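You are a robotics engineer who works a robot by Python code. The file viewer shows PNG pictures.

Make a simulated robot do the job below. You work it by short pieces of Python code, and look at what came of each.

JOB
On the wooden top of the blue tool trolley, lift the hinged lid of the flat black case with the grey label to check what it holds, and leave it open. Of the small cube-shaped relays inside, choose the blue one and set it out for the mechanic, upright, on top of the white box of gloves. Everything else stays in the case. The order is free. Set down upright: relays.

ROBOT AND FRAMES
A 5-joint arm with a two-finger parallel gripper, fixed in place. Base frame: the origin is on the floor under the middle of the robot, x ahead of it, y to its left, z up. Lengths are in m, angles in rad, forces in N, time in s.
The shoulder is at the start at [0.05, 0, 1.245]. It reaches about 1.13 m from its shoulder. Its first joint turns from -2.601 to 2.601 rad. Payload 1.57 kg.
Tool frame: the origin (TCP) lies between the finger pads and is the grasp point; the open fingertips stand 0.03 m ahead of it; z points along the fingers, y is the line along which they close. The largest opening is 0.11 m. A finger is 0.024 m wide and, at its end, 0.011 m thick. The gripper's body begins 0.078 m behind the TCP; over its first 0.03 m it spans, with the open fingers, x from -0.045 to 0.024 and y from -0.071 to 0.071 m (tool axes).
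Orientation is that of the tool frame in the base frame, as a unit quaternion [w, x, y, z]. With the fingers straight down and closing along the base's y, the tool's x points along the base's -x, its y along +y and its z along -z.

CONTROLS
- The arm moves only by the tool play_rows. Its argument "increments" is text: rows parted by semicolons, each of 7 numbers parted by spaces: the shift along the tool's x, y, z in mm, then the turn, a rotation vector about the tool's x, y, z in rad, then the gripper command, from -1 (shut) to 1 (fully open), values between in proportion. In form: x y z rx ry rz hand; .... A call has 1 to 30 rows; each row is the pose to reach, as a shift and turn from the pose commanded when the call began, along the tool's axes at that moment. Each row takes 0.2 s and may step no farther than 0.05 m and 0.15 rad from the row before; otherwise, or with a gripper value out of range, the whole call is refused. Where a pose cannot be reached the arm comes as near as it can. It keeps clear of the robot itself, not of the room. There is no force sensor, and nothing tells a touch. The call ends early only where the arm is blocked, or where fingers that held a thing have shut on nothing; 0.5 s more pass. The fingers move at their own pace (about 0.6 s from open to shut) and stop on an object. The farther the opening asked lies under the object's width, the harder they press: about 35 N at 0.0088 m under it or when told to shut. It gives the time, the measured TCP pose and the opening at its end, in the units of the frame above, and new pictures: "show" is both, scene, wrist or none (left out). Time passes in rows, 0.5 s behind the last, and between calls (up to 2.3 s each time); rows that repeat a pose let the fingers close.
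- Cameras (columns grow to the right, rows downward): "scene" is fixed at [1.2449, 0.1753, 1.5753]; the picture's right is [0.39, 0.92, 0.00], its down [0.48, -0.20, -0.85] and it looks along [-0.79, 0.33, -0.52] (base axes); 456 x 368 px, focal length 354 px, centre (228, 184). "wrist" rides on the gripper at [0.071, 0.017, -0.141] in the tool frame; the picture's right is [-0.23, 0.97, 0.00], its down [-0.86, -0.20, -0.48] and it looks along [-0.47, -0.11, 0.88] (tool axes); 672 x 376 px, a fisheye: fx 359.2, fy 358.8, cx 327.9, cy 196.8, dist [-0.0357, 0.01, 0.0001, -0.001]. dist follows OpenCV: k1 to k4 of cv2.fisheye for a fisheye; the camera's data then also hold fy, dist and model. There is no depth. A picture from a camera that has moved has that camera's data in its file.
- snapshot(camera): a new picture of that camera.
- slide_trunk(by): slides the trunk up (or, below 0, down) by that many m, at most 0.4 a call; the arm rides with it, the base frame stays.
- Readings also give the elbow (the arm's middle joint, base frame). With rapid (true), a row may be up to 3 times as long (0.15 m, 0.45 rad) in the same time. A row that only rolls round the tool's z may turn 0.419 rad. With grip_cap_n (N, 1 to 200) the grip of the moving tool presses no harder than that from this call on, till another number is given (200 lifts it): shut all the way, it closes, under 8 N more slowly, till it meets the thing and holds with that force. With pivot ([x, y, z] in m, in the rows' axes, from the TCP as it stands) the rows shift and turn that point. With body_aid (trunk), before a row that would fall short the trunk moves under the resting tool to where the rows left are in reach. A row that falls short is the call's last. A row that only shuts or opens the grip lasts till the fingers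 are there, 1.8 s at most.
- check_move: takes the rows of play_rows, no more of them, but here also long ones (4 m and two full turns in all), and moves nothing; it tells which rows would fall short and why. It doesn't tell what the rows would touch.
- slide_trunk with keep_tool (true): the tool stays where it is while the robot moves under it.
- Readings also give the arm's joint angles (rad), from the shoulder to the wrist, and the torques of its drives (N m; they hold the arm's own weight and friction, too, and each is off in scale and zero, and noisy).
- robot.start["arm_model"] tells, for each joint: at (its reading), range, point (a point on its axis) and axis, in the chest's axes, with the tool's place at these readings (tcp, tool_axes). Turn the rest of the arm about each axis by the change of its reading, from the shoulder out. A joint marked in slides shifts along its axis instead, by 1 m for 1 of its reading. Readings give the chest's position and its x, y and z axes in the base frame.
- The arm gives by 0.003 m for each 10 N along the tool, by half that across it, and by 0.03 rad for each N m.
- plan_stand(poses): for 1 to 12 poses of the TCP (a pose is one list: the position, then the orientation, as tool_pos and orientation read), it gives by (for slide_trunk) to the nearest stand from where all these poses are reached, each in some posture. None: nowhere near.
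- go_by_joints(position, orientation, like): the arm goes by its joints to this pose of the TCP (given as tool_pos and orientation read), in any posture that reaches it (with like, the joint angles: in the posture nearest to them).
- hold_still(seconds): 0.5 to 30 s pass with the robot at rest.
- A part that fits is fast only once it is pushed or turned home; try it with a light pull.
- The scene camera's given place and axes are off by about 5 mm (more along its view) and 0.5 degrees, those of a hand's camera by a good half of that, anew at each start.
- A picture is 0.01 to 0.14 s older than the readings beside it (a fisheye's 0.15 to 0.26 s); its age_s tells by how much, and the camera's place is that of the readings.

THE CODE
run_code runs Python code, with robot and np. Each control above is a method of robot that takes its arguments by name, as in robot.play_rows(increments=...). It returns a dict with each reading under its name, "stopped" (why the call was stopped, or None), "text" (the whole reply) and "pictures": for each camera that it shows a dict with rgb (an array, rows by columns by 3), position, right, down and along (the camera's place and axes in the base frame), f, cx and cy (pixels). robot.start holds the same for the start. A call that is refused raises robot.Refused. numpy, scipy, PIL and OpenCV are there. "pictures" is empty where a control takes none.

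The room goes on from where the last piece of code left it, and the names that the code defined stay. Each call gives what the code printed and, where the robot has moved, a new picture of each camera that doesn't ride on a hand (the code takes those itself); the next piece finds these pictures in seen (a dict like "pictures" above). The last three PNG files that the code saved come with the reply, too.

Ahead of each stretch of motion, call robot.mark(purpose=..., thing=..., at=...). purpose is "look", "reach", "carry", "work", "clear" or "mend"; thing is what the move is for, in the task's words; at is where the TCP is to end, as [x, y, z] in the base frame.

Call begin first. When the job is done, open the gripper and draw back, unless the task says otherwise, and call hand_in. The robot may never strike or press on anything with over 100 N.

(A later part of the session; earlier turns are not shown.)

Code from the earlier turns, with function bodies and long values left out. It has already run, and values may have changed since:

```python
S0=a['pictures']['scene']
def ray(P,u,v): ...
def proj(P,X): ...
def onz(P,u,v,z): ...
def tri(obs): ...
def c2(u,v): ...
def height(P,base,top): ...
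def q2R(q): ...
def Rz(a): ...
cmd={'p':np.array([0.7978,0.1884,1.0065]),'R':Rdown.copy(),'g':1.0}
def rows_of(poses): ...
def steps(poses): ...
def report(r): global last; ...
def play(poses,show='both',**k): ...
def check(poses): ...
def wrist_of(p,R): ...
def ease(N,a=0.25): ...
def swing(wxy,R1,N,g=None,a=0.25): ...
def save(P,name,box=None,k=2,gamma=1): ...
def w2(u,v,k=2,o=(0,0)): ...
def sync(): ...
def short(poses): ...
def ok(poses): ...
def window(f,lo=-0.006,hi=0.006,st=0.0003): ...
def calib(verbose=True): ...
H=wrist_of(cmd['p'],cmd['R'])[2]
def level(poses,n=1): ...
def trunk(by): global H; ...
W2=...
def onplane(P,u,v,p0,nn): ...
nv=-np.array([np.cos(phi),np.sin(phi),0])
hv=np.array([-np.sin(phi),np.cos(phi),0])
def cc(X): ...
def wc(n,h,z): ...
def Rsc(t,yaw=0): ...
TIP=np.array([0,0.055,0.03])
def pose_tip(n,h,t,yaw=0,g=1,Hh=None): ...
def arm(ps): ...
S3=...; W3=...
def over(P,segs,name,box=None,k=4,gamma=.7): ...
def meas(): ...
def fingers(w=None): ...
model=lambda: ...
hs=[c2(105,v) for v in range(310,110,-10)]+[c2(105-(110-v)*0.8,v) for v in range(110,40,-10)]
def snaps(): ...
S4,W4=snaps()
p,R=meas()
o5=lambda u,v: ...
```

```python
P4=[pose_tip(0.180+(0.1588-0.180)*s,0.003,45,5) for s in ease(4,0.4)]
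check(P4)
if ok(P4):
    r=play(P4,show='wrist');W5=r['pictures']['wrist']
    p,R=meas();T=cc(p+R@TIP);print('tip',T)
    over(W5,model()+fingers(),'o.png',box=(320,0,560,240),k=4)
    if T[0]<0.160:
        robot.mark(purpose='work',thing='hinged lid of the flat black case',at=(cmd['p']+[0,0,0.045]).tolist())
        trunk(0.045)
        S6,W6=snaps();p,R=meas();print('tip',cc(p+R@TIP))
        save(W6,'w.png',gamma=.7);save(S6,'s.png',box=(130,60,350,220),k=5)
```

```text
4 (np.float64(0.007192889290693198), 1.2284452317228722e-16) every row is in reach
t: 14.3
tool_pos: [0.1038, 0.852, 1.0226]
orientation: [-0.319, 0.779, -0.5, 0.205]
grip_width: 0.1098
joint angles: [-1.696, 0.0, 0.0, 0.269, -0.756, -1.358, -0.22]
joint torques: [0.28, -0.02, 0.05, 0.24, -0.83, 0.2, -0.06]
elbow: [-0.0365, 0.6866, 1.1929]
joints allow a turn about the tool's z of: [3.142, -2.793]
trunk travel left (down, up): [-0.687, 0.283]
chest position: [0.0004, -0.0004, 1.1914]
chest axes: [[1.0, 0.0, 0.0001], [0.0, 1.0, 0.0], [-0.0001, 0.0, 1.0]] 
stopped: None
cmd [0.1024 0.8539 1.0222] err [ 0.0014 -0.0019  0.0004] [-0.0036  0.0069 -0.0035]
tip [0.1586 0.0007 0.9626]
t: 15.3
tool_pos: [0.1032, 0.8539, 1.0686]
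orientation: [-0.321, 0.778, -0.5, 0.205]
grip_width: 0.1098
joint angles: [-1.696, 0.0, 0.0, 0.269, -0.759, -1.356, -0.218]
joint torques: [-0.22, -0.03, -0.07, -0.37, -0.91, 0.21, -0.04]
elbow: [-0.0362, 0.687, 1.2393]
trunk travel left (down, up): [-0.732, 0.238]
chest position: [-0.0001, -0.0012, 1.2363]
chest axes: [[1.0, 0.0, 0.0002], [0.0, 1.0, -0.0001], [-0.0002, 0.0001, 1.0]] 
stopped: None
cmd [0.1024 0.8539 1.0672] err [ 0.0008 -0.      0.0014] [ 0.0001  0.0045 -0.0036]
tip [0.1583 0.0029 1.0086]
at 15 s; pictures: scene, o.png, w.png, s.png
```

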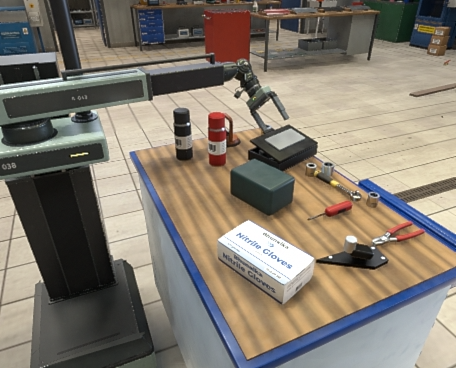

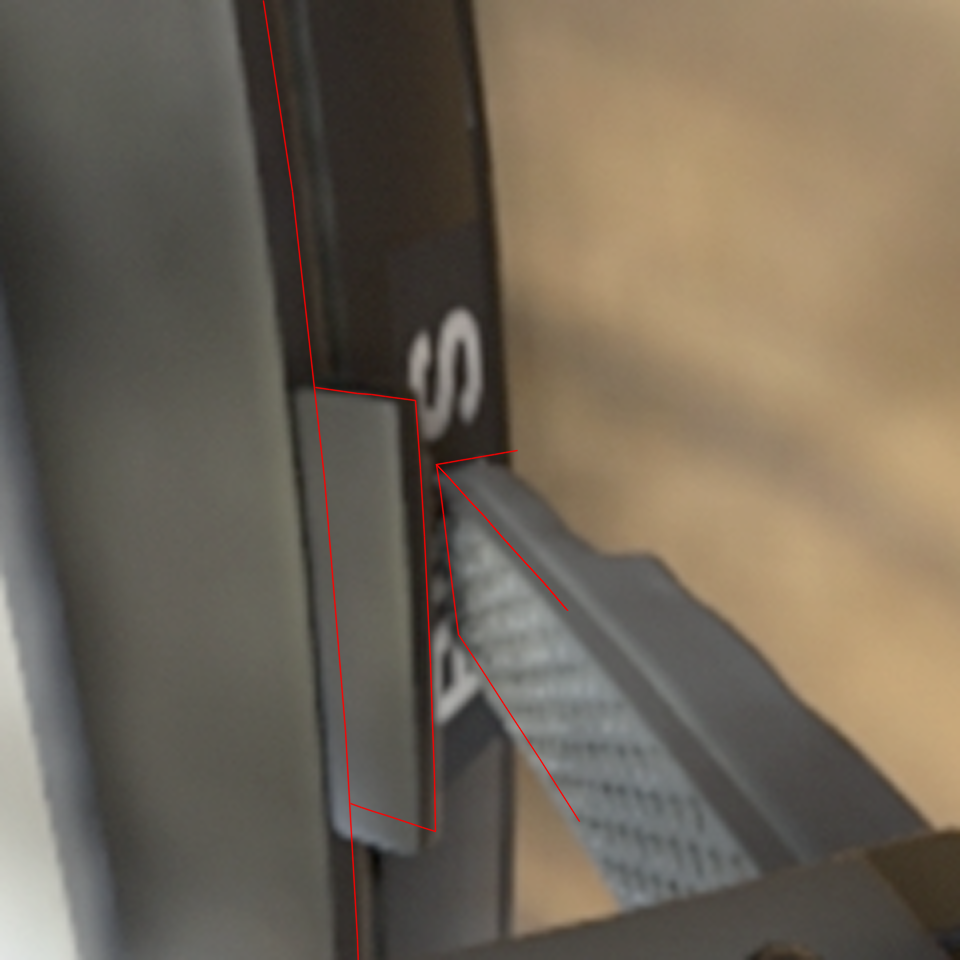

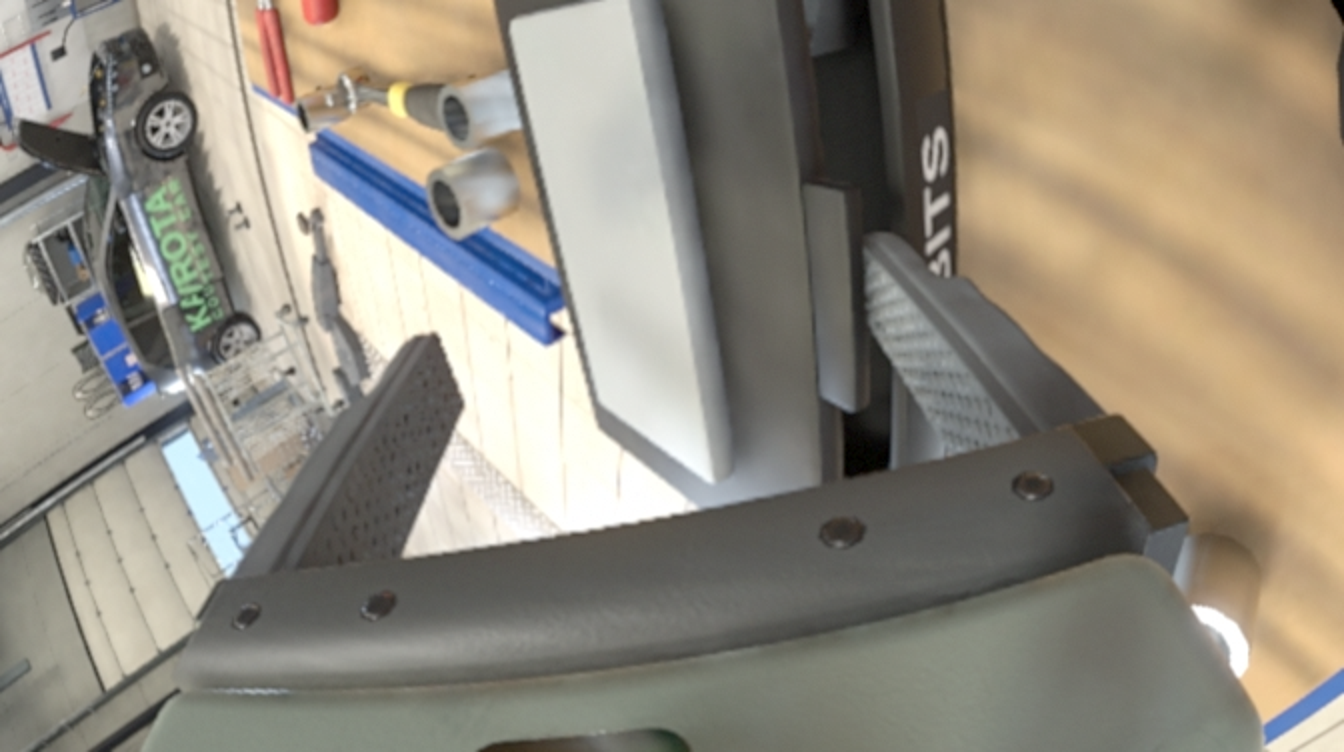

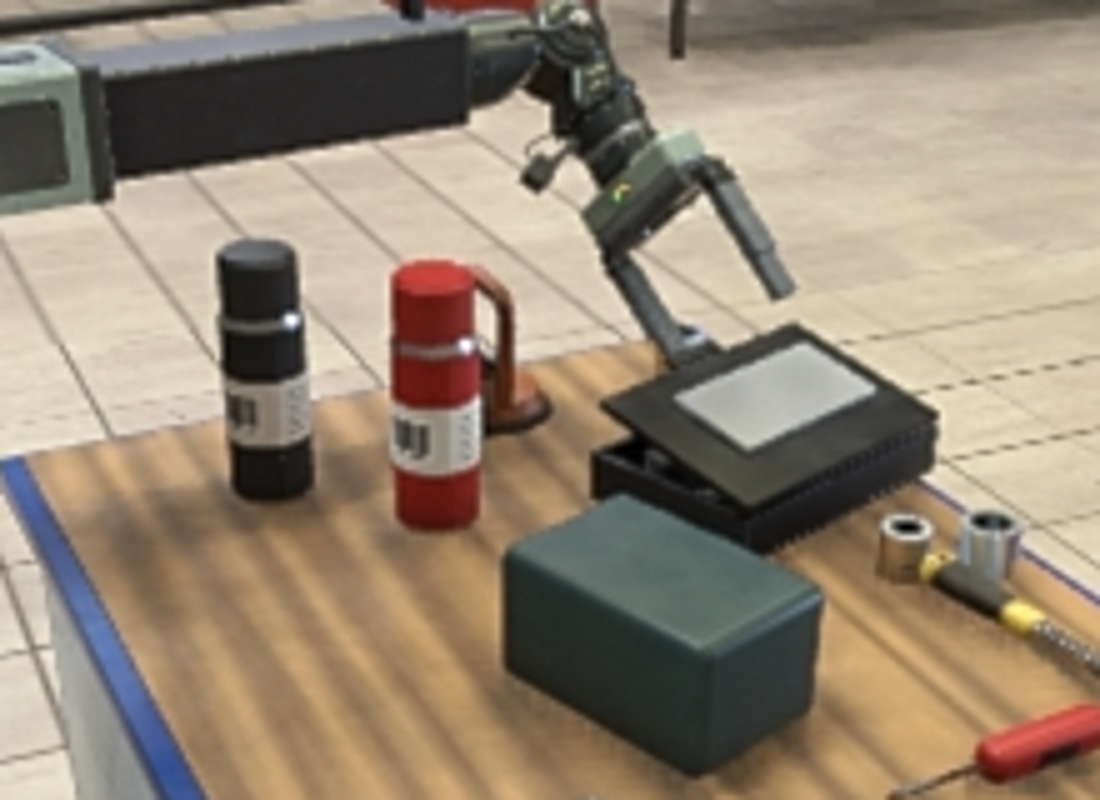

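```python
p,R=meas()
for u,v in [(863,250),(866,310)]:
    X=onplane(W6,*w2(u,v),p+R@TIP,R[:,1]);print(R.T@(X-p),cc(X))
print('wall foot',[cc(onz(W6,*w2(u,v),.935)) for u,v in [(944,10),(954,150),(957,260)]])
print('wall foot5',[cc(onz(W5,*w2(u,v,4,(320,0)),.935)) for u,v in [(470,10),(508,400),(516,900)]])
print('hinge far',[cc(onz(W,*w2(u,v),.985)) for W,u,v in [(W3,712,324),(W4,510,452),(W6,599,425)]])
save(W6,'c.png',box=(380,70,500,220),k=8,gamma=.6)
d=np.abs(S6['rgb'].astype(int)-S4['rgb'].astype(int)).clip(0,63).astype(np.uint8)*4
save({'rgb':d},'d.png',box=(220,110,350,220),k=8)
```

```text
[0.0088 0.055  0.0333] [ 0.1553 -0.0057  1.0062]
[-0.0105  0.055   0.0385] [0.1532 0.0139 1.0025]
wall foot [array([ 0.1525, -0.0637,  0.935 ]), array([ 0.1526, -0.016 ,  0.935 ]), array([0.1531, 0.0241, 0.935 ])]
wall foot5 [array([ 0.1535, -0.0677,  0.935 ]), array([ 0.1542, -0.0112,  0.935 ]), array([0.1548, 0.0779, 0.935 ])]
hinge far [array([-0.0049,  0.1207,  0.985 ]), array([-0.0024,  0.116 ,  0.985 ]), array([-0.0129,  0.1235,  0.985 ])]
at 15 s; pictures: c.png, d.png
```

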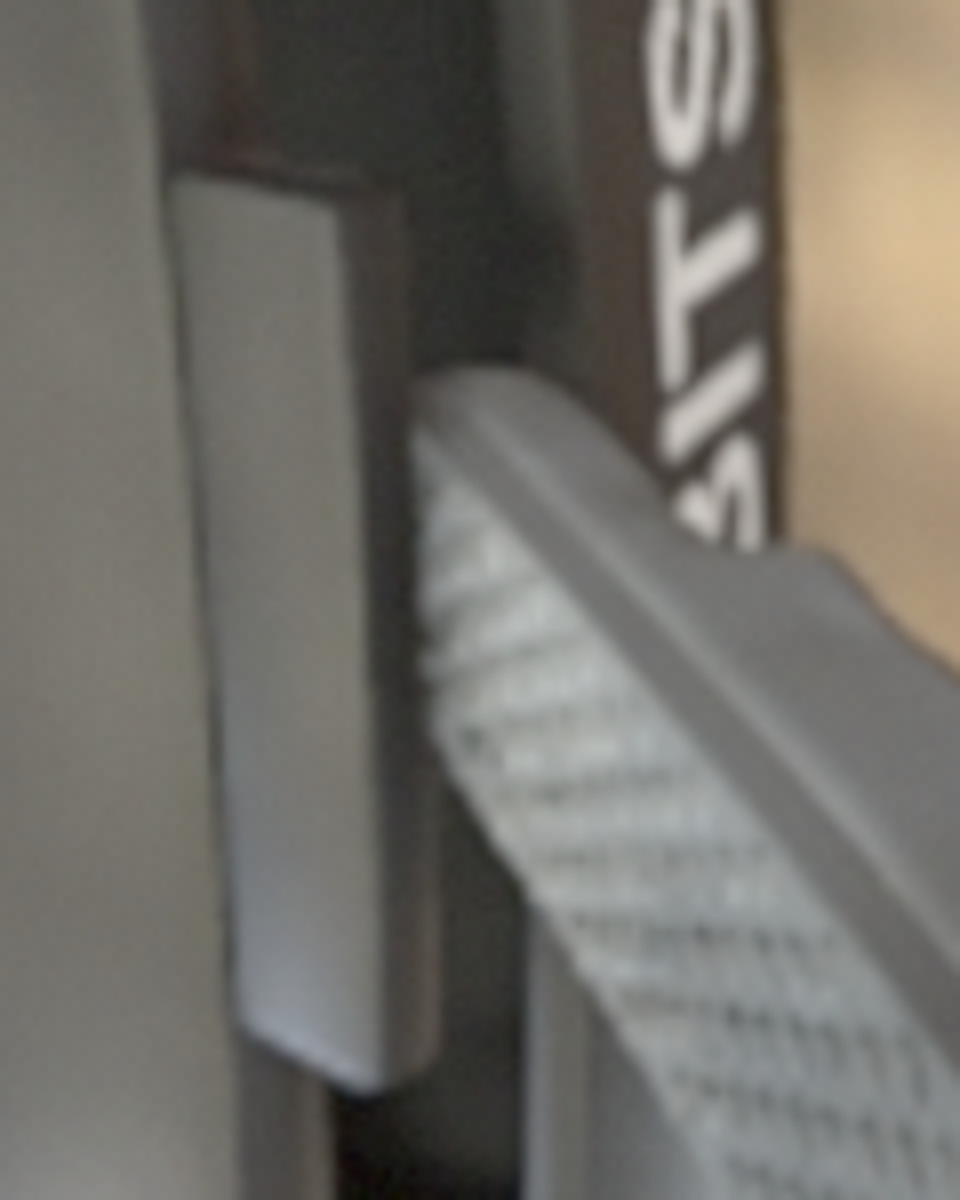

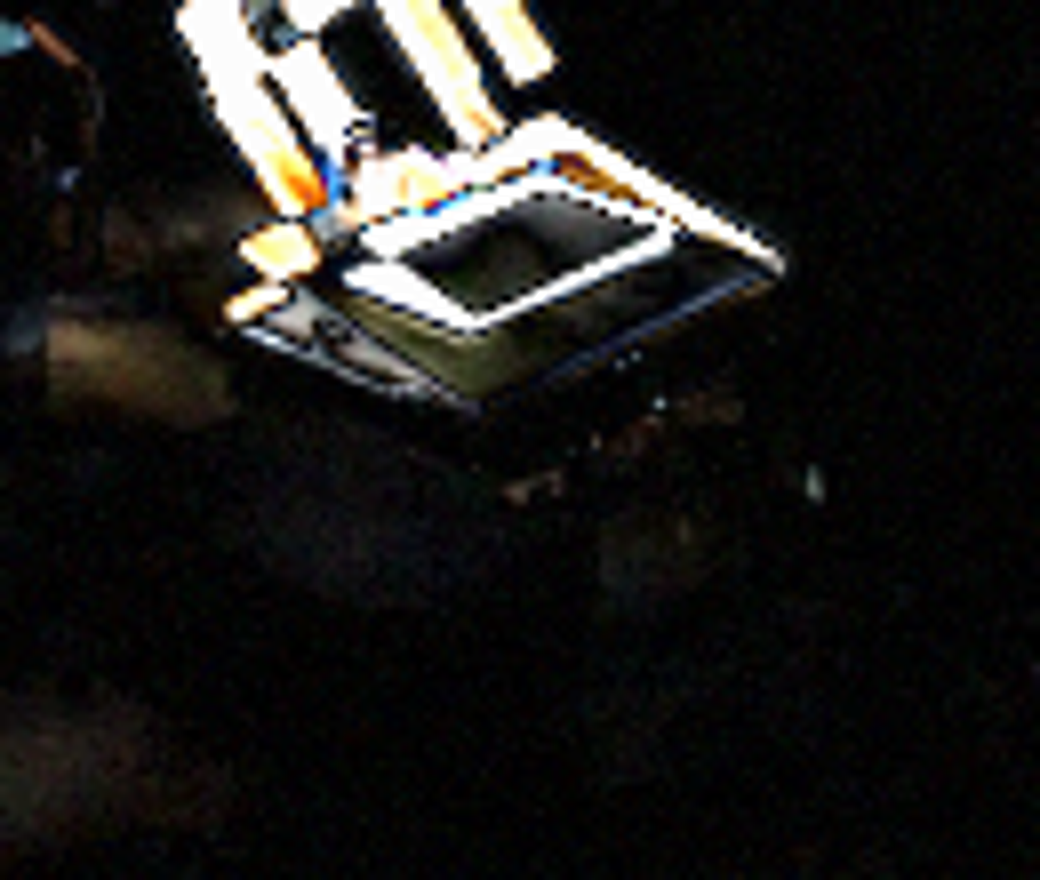

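```python
COR=np.array([0.012,0.055,0.03]);hn,hz=-0.001,0.976
def t_for(z): return np.degrees(np.arccos((H-z)/np.hypot(.268,.055))+np.arctan2(.055,.268))
def pose_arc(th,r_,yaw,h=-0.009,g=1):
    n=hn+r_*np.cos(np.radians(th));z=hz+r_*np.sin(np.radians(th));R=Rsc(t_for(z),yaw)
    return (wc(n,h,z)-R@COR,R,g)
C0=cc(cmd['p']+cmd['R']@COR);th0=np.degrees(np.arctan2(C0[2]-hz,C0[0]-hn));r0=np.hypot(C0[2]-hz,C0[0]-hn);print(C0,th0,r0)
P5=[]
for s in ease(14,0.25):
    th=th0+s*(62-th0)
    P5.append(pose_arc(th,np.interp(th,[th0,16,30],[r0,r0-0.0015,0.1568]),np.interp(th,[th0,30],[5,13])))
print([arm(p) for p in P5]);check(P5)
if ok(P5):
    robot.mark(purpose='work',thing='hinged lid of the flat black case',at=pose_arc(95,0.157,13)[0].tolist())
    play(P5);S7,W7=snaps()
    save(W7,'w.png',gamma=.7);save(S7,'s.png',box=(130,60,350,220),k=5);save(W7,'c.png',box=(380,70,500,220),k=7,gamma=.6)
```

```text
[ 0.1578 -0.009   1.0071] 11.085385996937177 0.1617725253793467
[(np.float64(97.49), np.float64(0.7876)), (np.float64(97.96), np.float64(0.7818)), (np.float64(98.46), np.float64(0.7736)), (np.float64(98.78), np.float64(0.7646)), (np.float64(98.89), np.float64(0.7558)), (np.float64(98.94), np.float64(0.7502)), (np.float64(98.99), np.float64(0.7482)), (np.float64(98.91), np.float64(0.7469)), (np.float64(98.7), np.float64(0.746)), (np.float64(98.37), np.float64(0.7457)), (np.float64(97.95), np.float64(0.7459)), (np.float64(97.5), np.float64(0.7464)), (np.float64(97.14), np.float64(0.747)), (np.float64(97.01), np.float64(0.7472))]
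14 (np.float64(0.01165540099357474), 0.06854941464981185) every row is in reach
t: 18.3
tool_pos: [0.1519, 0.8635, 1.1749]
orientation: [-0.534, 0.696, -0.382, 0.292]
grip_width: 0.1095
joint angles: [-1.695, 0.0, 0.0, 0.227, -1.283, -1.145, -0.122]
joint torques: [2.67, -0.07, 0.0, 0.63, -0.67, -0.07, -0.09]
elbow: [-0.0312, 0.6432, 1.2367]
joints allow a turn about the tool's z of: [3.142, -2.793]
trunk travel left (down, up): [-0.732, 0.238]
chest position: [0.0003, -0.0002, 1.2359]
chest axes: [[1.0, 0.0, 0.0004], [0.0, 1.0, 0.0002], [-0.0004, -0.0002, 1.0]] 
stopped: None
cmd [0.1523 0.8663 1.1752] err [-0.0004 -0.0028 -0.0003] [-0.0024  0.0065 -0.0044]
at 18 s; pictures: scene, w.png, s.png, c.png
```

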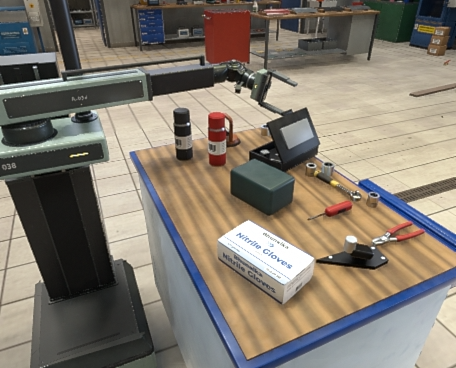

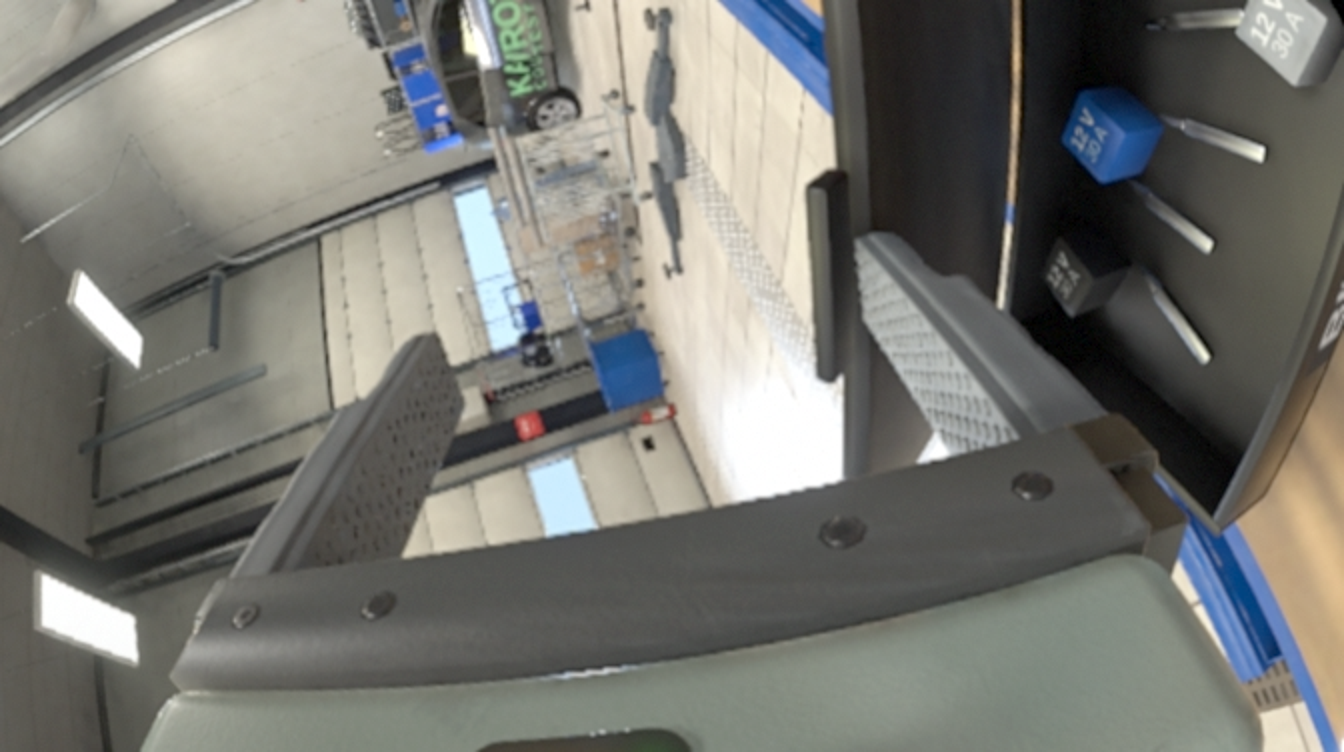

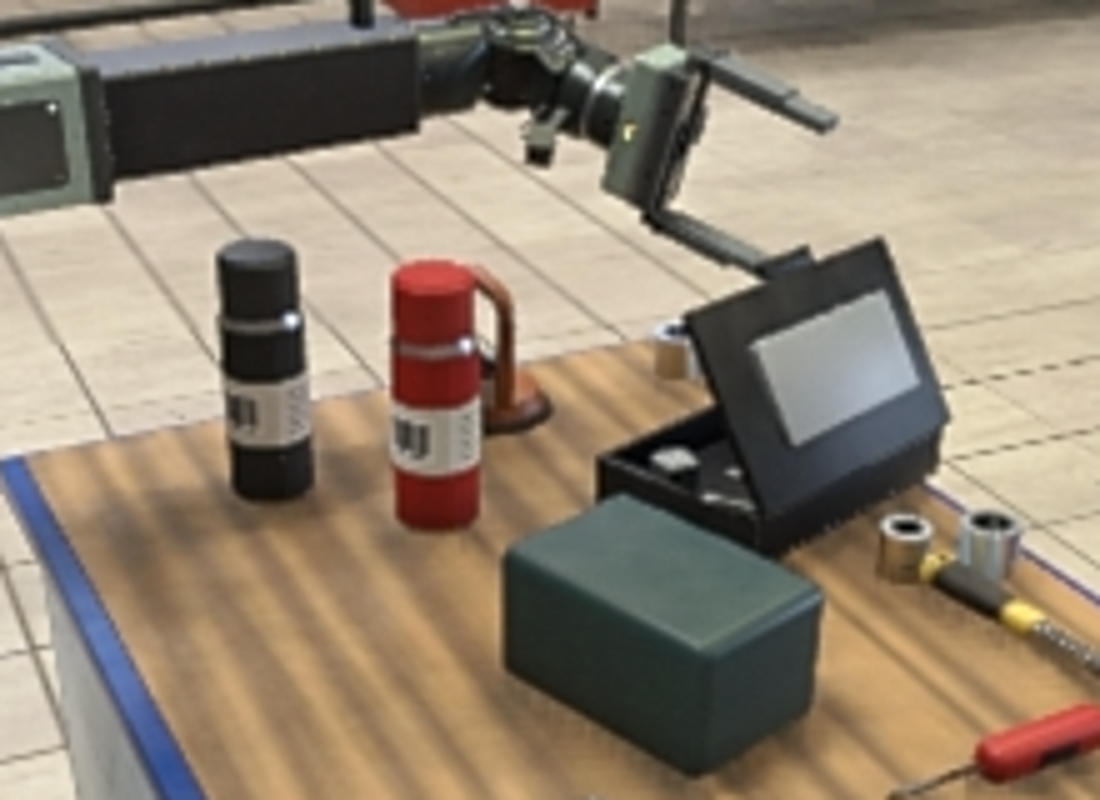

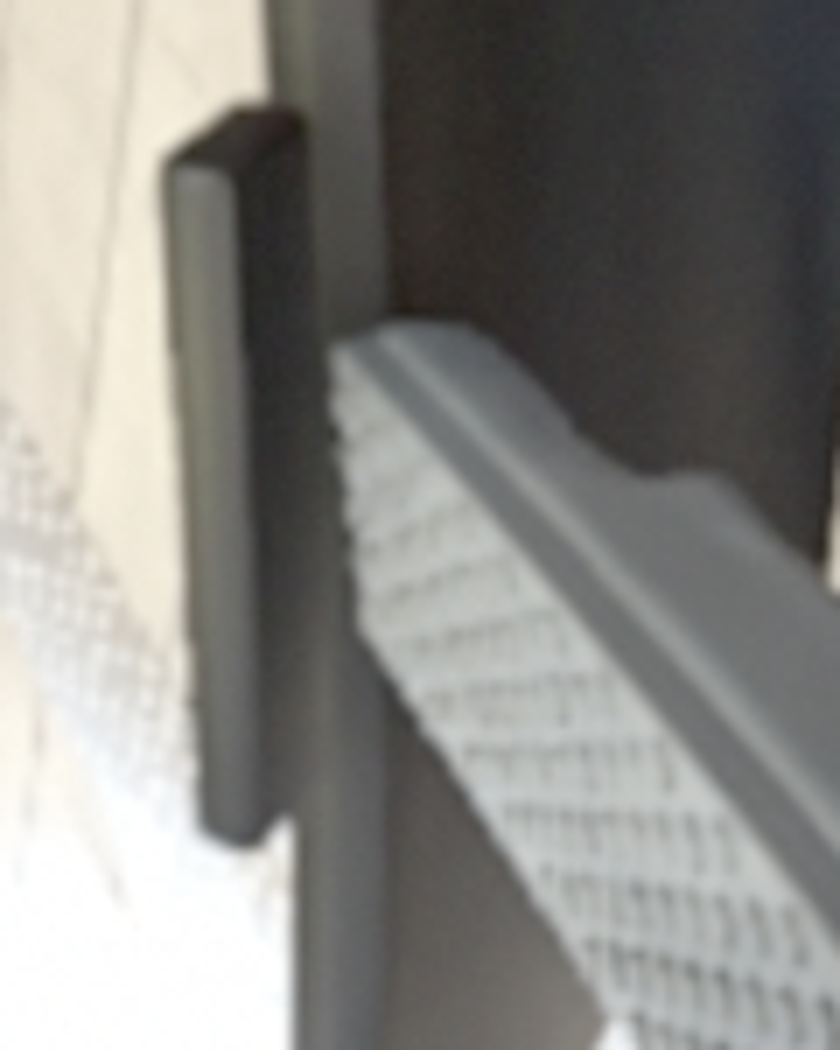

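```python
s5=lambda u,v:w2(u,v,5,(130,60));c7=lambda u,v:w2(u,v,7,(380,70))
def T(nm,obs):
    X,e=tri(obs);print(nm,X,cc(X),e);return X
T('tab near',[(S7,*s5(756,267)),(W7,*c7(168,162))])
T('tab far',[(S7,*s5(806,246)),(W7,*c7(203,835))])
print('rim front far',cc(onz(W7,*w2(1218,532),.976)),cc(onz(W7,*w2(1340,240),.976)))
print('foot',[cc(onz(W7,*w2(u,v),.935)) for u,v in [(1268,492),(1340,360)]])
print('back rim',[cc(onz(W7,*w2(u,v),.976)) for u,v in [(1022,10),(1018,150),(1006,305)]])
print('blue',[cc(onz(W7,*w2(u,v),.968)) for u,v in [(1081,91),(1062,141),(1103,182),(1124,135)]])
p,R=meas();print(cc(p+R@COR),cc(cmd['p']+cmd['R']@COR))
a=np.vstack([S['rgb'][130:180,235:335] for S in (S6,S7)]);save({'rgb':a},'c.png',k=10,gamma=.7)
```

```text
tab near [0.1733 0.8401 1.1264] [ 0.0792 -0.0325  1.1264] [array([ 0.4, -0.6]), array([ 4.4, -3.3])]
tab far [0.1533 0.8939 1.1276] [0.0798 0.0249 1.1276] [array([ 0.2, -0.4]), array([ 2.1, -1.5])]
rim front far [0.1504 0.1142 0.976 ] [ 0.1471 -0.0175  0.976 ]
foot [array([0.1508, 0.114 , 0.935 ]), array([0.1529, 0.0393, 0.935 ])]
back rim [array([-0.0096, -0.0441,  0.976 ]), array([-0.0092,  0.0211,  0.976 ]), array([-0.0063,  0.1042,  0.976 ])]
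blue [array([ 0.0192, -0.0158,  0.968 ]), array([0.0105, 0.0102, 0.968 ]), array([0.0367, 0.0182, 0.968 ]), array([ 0.0445, -0.006 ,  0.968 ])]
[ 0.0744 -0.0116  1.114 ] [ 0.0726 -0.009   1.1144]
at 18 s; pictures: c.png
```

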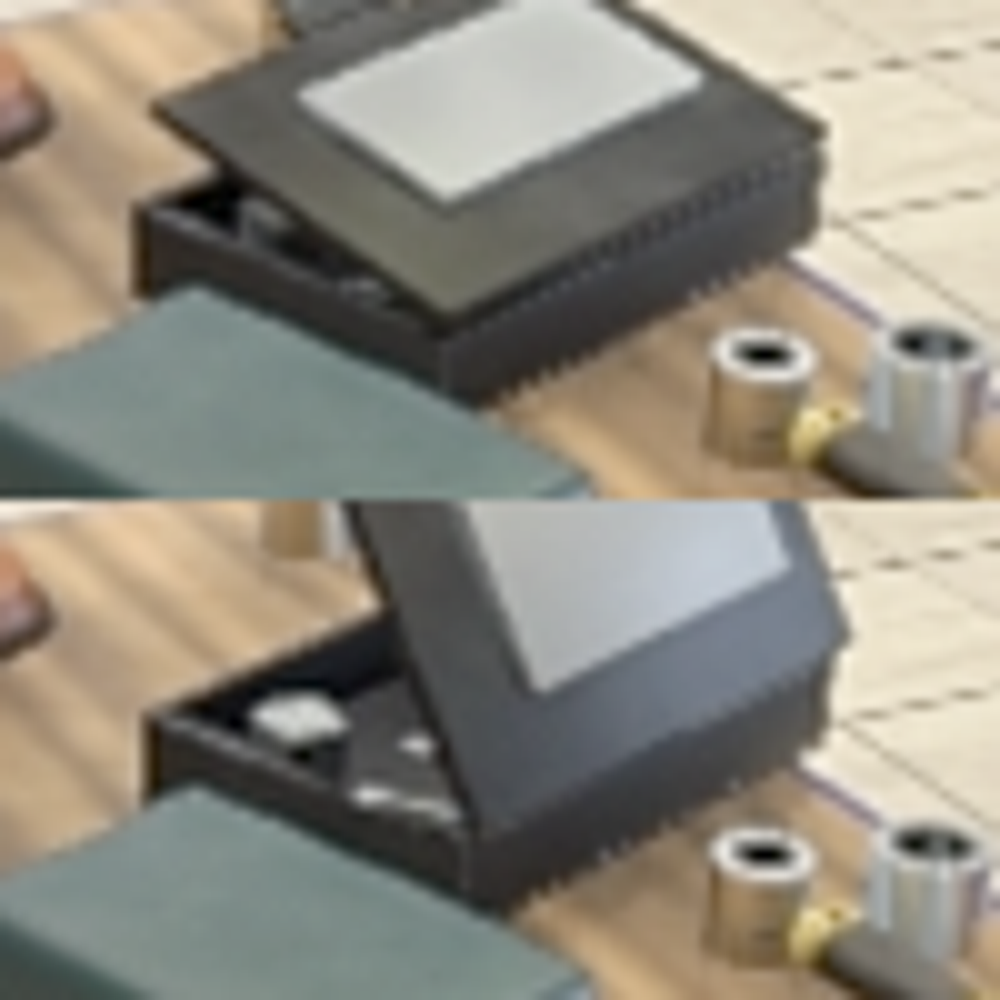

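```python
hn,hz=-0.010,0.978
C0=cc(cmd['p']+cmd['R']@COR);th0=np.degrees(np.arctan2(C0[2]-hz,C0[0]-hn));r0=np.hypot(C0[2]-hz,C0[0]-hn);print(C0,th0,r0)
P6=[]
for s in ease(11,0.3):
    th=th0+s*(96-th0)
    P6.append(pose_arc(th,np.interp(th,[th0,th0+6],[r0,r0+0.0025]),13))
check(P6)
if ok(P6):
    play(P6);S8,W8=snaps()
    save(W8,'w.png',gamma=.7);save(S8,'s.png',box=(130,60,350,220),k=5)
```

```text
[ 0.0726 -0.009   1.1144] 58.80663797958674 0.15950702745824655
11 (np.float64(0.011978043499440424), 0.02258467096033189) every row is in reach
t: 20.8
tool_pos: [0.2414, 0.8958, 1.1987]
orientation: [-0.57, 0.668, -0.365, 0.309]
grip_width: 0.1099
joint angles: [-1.578, 0.0, 0.0, 0.248, -1.382, -1.012, -0.096]
joint torques: [1.0, -0.02, -0.02, -0.58, -1.15, 0.02, -0.05]
elbow: [0.0455, 0.6677, 1.2385]
joints allow a turn about the tool's z of: [2.967, -2.793]
trunk travel left (down, up): [-0.732, 0.238]
chest position: [0.0005, 0.0001, 1.2358]
chest axes: [[1.0, 0.0, 0.0001], [0.0, 1.0, -0.0001], [-0.0001, 0.0001, 1.0]] 
stopped: None
cmd [0.241  0.8969 1.1981] err [ 0.0004 -0.0011  0.0006] [0.0016 0.0036 0.001 ]
at 21 s; pictures: scene, w.png, s.png
```

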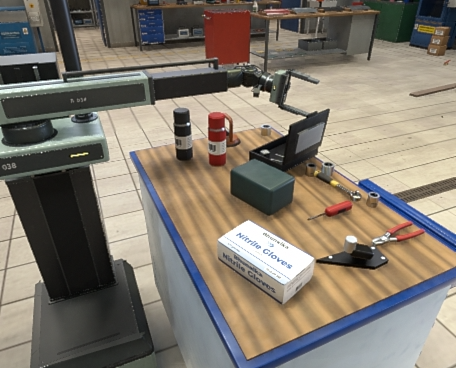

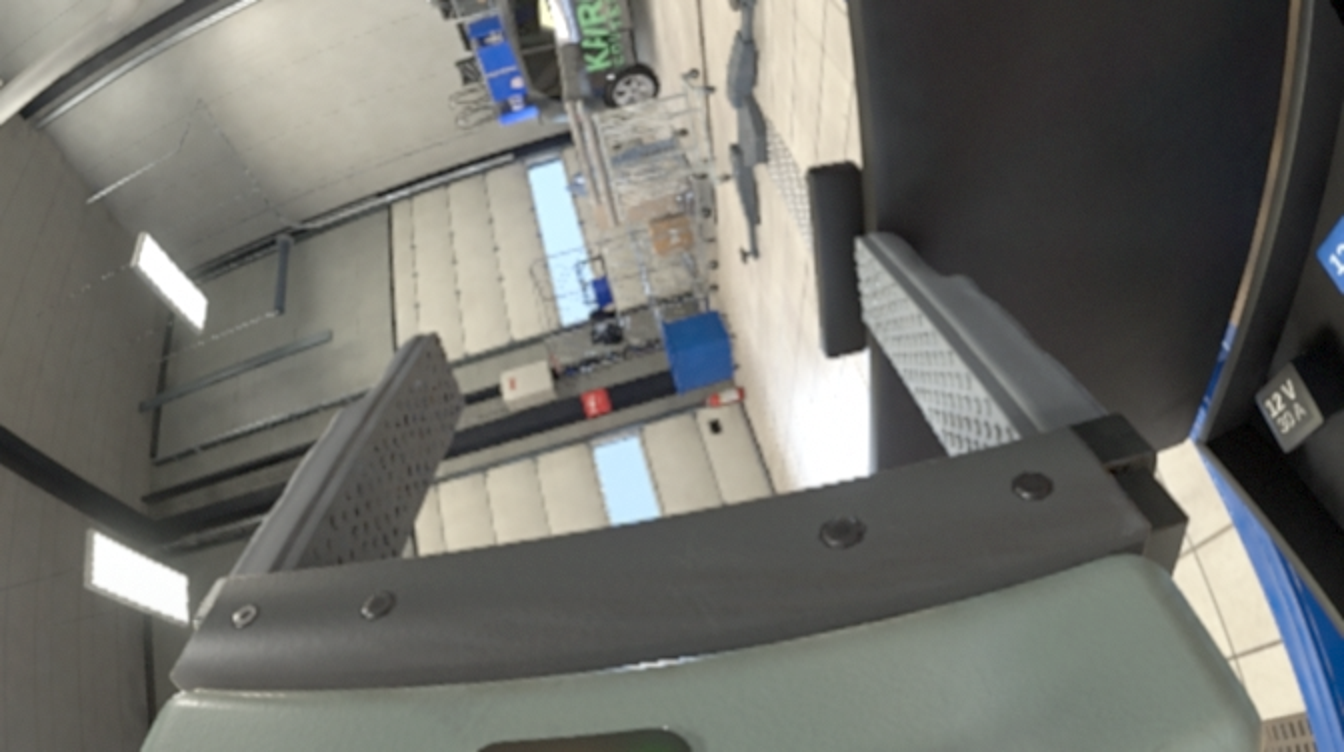

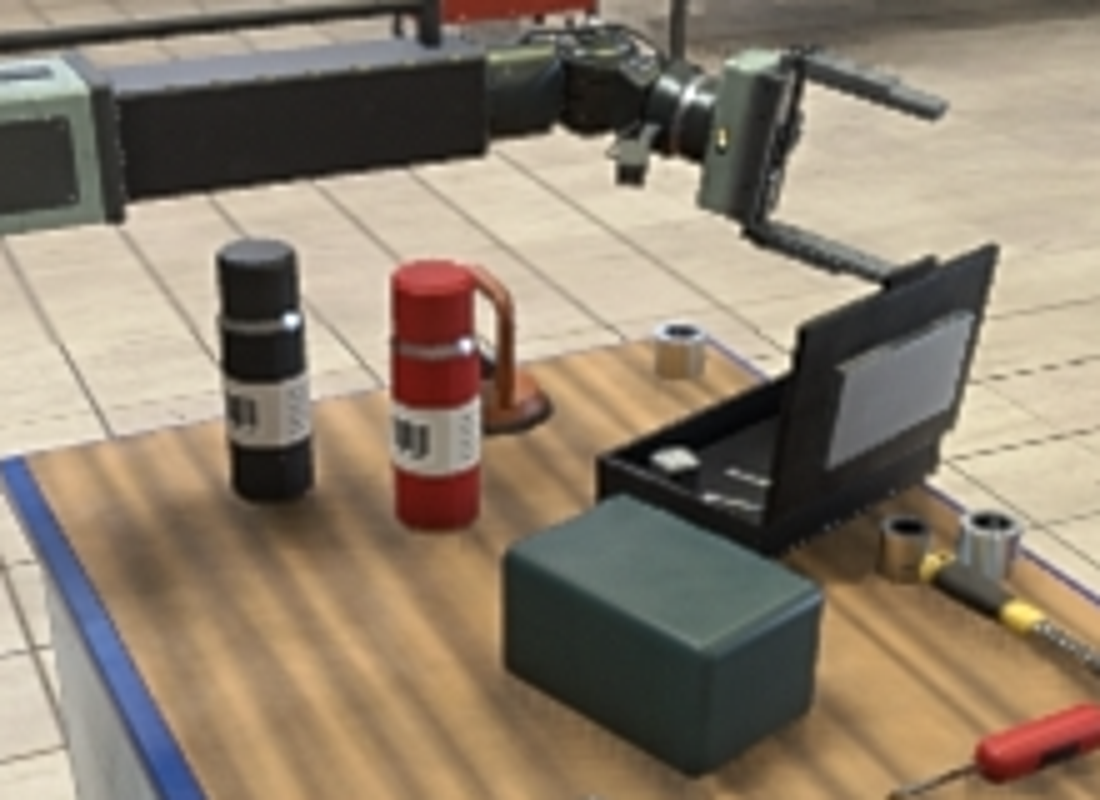

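```python
T('tab near',[(S8,*s5(883,277)),(W8,*w2(809,168))])
T('tab far',[(S8,*s5(932,256)),(W8,*w2(826,356))])
for S,pts in ((S7,[(685,316),(881,237)]),(S8,[(805,323),(998,245)])):
  for (u,v),h in zip(pts,(-.1185,.1185)):
    X=cc(onplane(S,*s5(u,v),wc(0,h,0),hv));print(X,np.degrees(np.arctan2(X[2]-hz,X[0]-hn)))
p,R=meas();print(cc(p+R@COR))
T('blue corner',[(W7,*w2(1062,141)),(W8,*w2(1316,253))])
T('black c1',[(W7,*w2(1044,273)),(W8,*w2(1256,396))])
T('black c2',[(W7,*w2(1071,317)),(W8,*w2(1286,453))])
T('black c3',[(W7,*w2(1060,237)),(W8,*w2(1290,363))])
save(W7,'c.png',box=(490,0,672,200),k=6,gamma=.6)
a=np.vstack([S['rgb'][130:180,235:335] for S in (S7,S8)]);save({'rgb':a},'d.png',k=10,gamma=.7)
```

```text
tab near [0.276  0.8784 1.1477] [-0.0304 -0.0313  1.1477] [array([ 0.3, -0.6]), array([ 3.5, -2.4])]
tab far [0.2552 0.9327 1.1479] [-0.0292  0.0269  1.1479] [array([ 0.2, -0.4]), array([ 2.2, -1.5])]
[ 0.0721 -0.1185  1.1109] 58.30697034167315
[0.0787 0.1185 1.1116] 56.41423979326549
[-0.0324 -0.1185  1.1362] 98.06695377476713
[-0.0251  0.1185  1.1317] 95.59628034886897
[-0.0267 -0.0099  1.1396]
blue corner [0.2218 0.9015 0.9704] [0.0127 0.0088 0.9704] [array([ 0.1, -0.2]), array([-0.1,  0.2])]
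black c1 [0.2019 0.9698 0.9672] [0.0083 0.0798 0.9672] [array([-0.3,  0.5]), array([ 0.4, -0.6])]
black c2 [0.1744 0.966  0.9724] [0.0355 0.0856 0.9724] [array([ 0.2, -0.3]), array([-0.2,  0.3])]
black c3 [0.2011 0.9411 0.9712] [0.0189 0.0531 0.9712] [array([-0. ,  0.1]), array([ 0.1, -0.1])]
at 21 s; pictures: c.png, d.png
```

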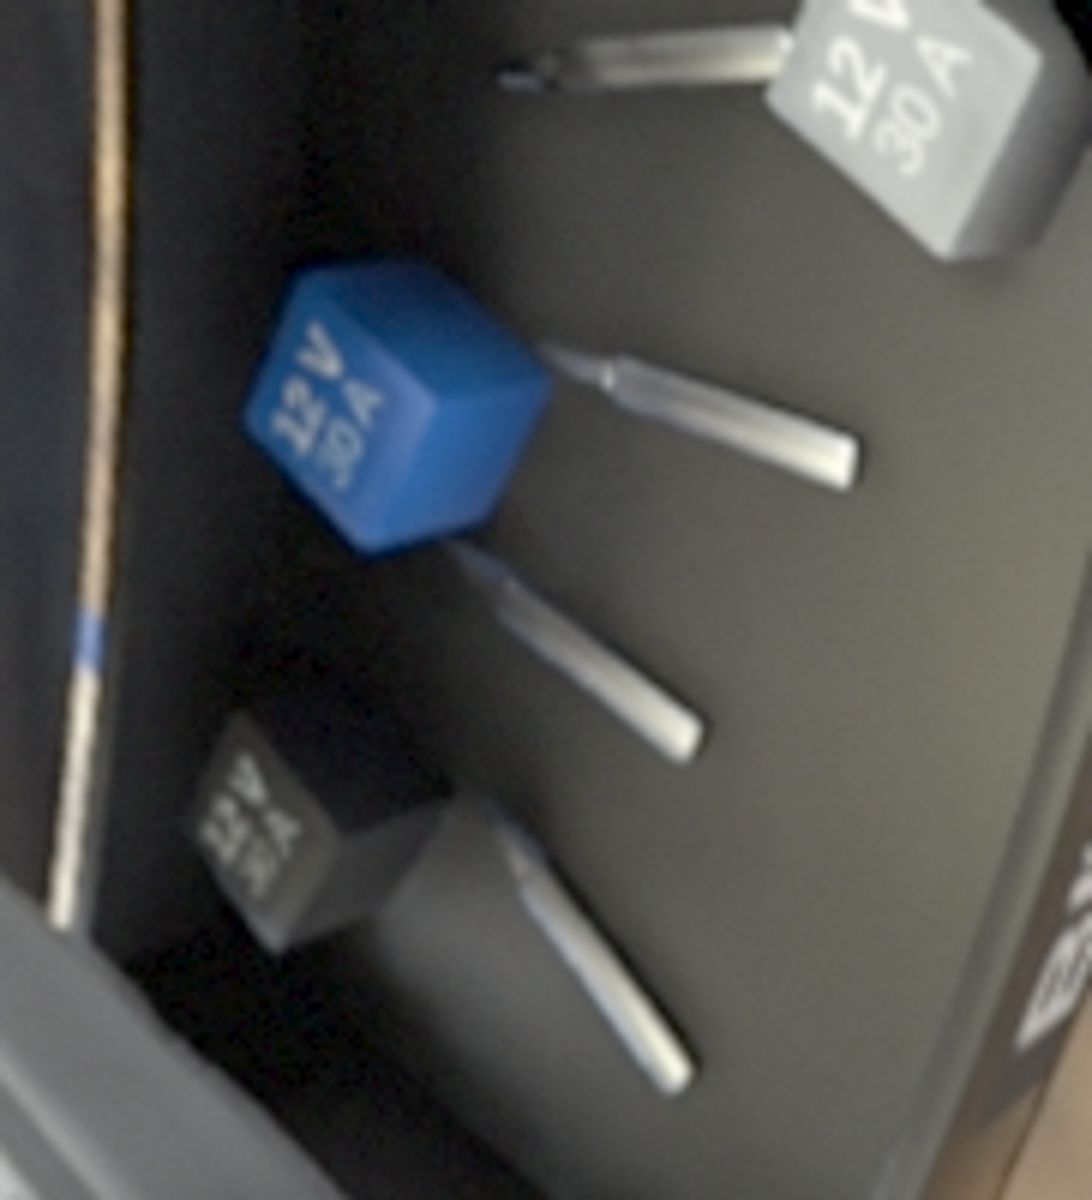

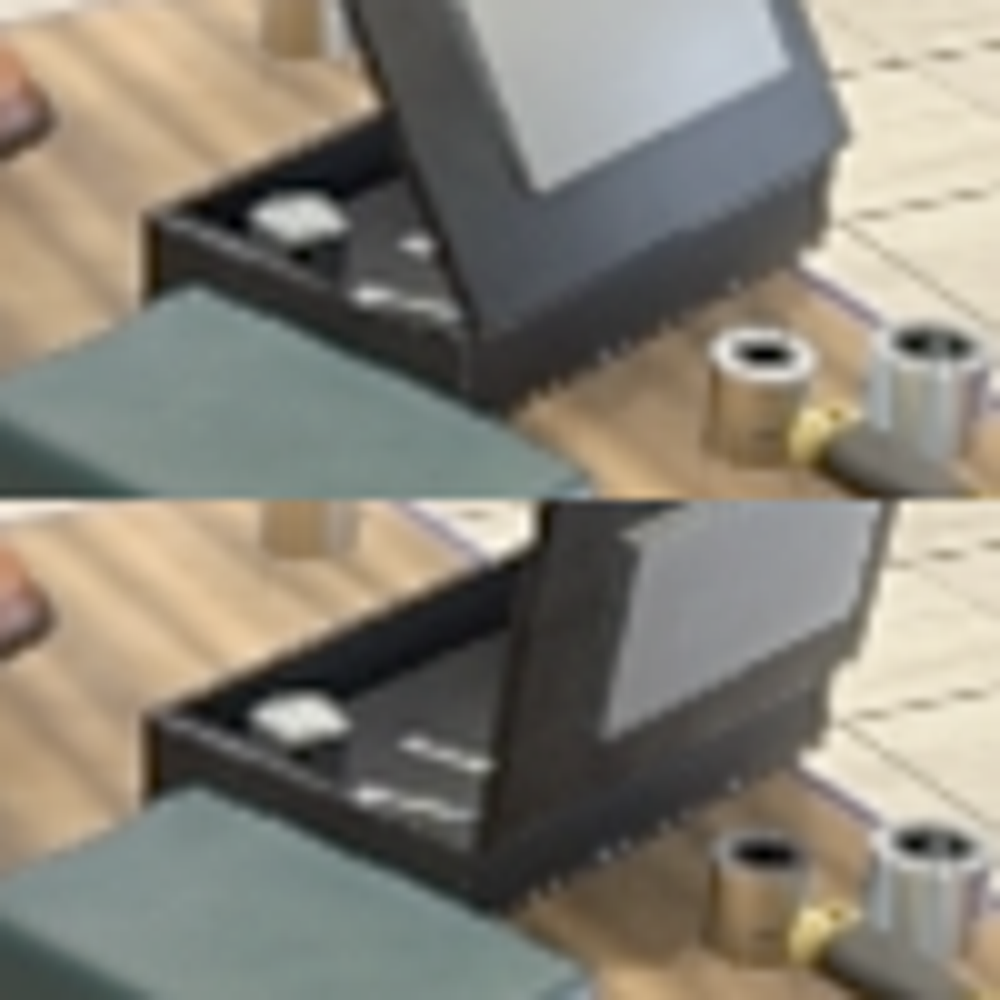

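```python
P7=[pose_arc(96+10*s,r0+0.0025-0.002*s,13) for s in ease(5,0.4)]
check(P7)
if ok(P7):
    robot.mark(purpose='work',thing='hinged lid of the flat black case',at=P7[-1][0].tolist())
    play(P7);S9,W9=snaps()
    save(W9,'w.png',gamma=.7);save(S9,'s.png',box=(130,60,350,220),k=5)
    a=np.vstack([S['rgb'][130:180,235:335] for S in (S8,S9)]);save({'rgb':a},'d.png',k=10,gamma=.7)
```

```text
5 (np.float64(0.008203378638168763), 0.008614573454325062) every row is in reach
t: 22.2
tool_pos: [0.2691, 0.9053, 1.1916]
orientation: [-0.559, 0.675, -0.37, 0.306]
grip_width: 0.1098
joint angles: [-1.543, 0.0, 0.0, 0.26, -1.346, -0.988, -0.124]
joint torques: [2.12, -0.01, -0.01, -0.57, -0.57, -0.18, -0.06]
elbow: [0.0656, 0.6778, 1.2365]
joints allow a turn about the tool's z of: [3.142, -2.793]
trunk travel left (down, up): [-0.732, 0.238]
chest position: [0.0003, -0.0001, 1.2358]
chest axes: [[1.0, 0.0, 0.0003], [0.0, 1.0, 0.0001], [-0.0003, -0.0001, 1.0]] 
stopped: None
cmd [0.268  0.907  1.1914] err [ 0.0011 -0.0017  0.0002] [-0.0003  0.0015 -0.004 ]
at 22 s; pictures: scene, w.png, s.png, d.png
```

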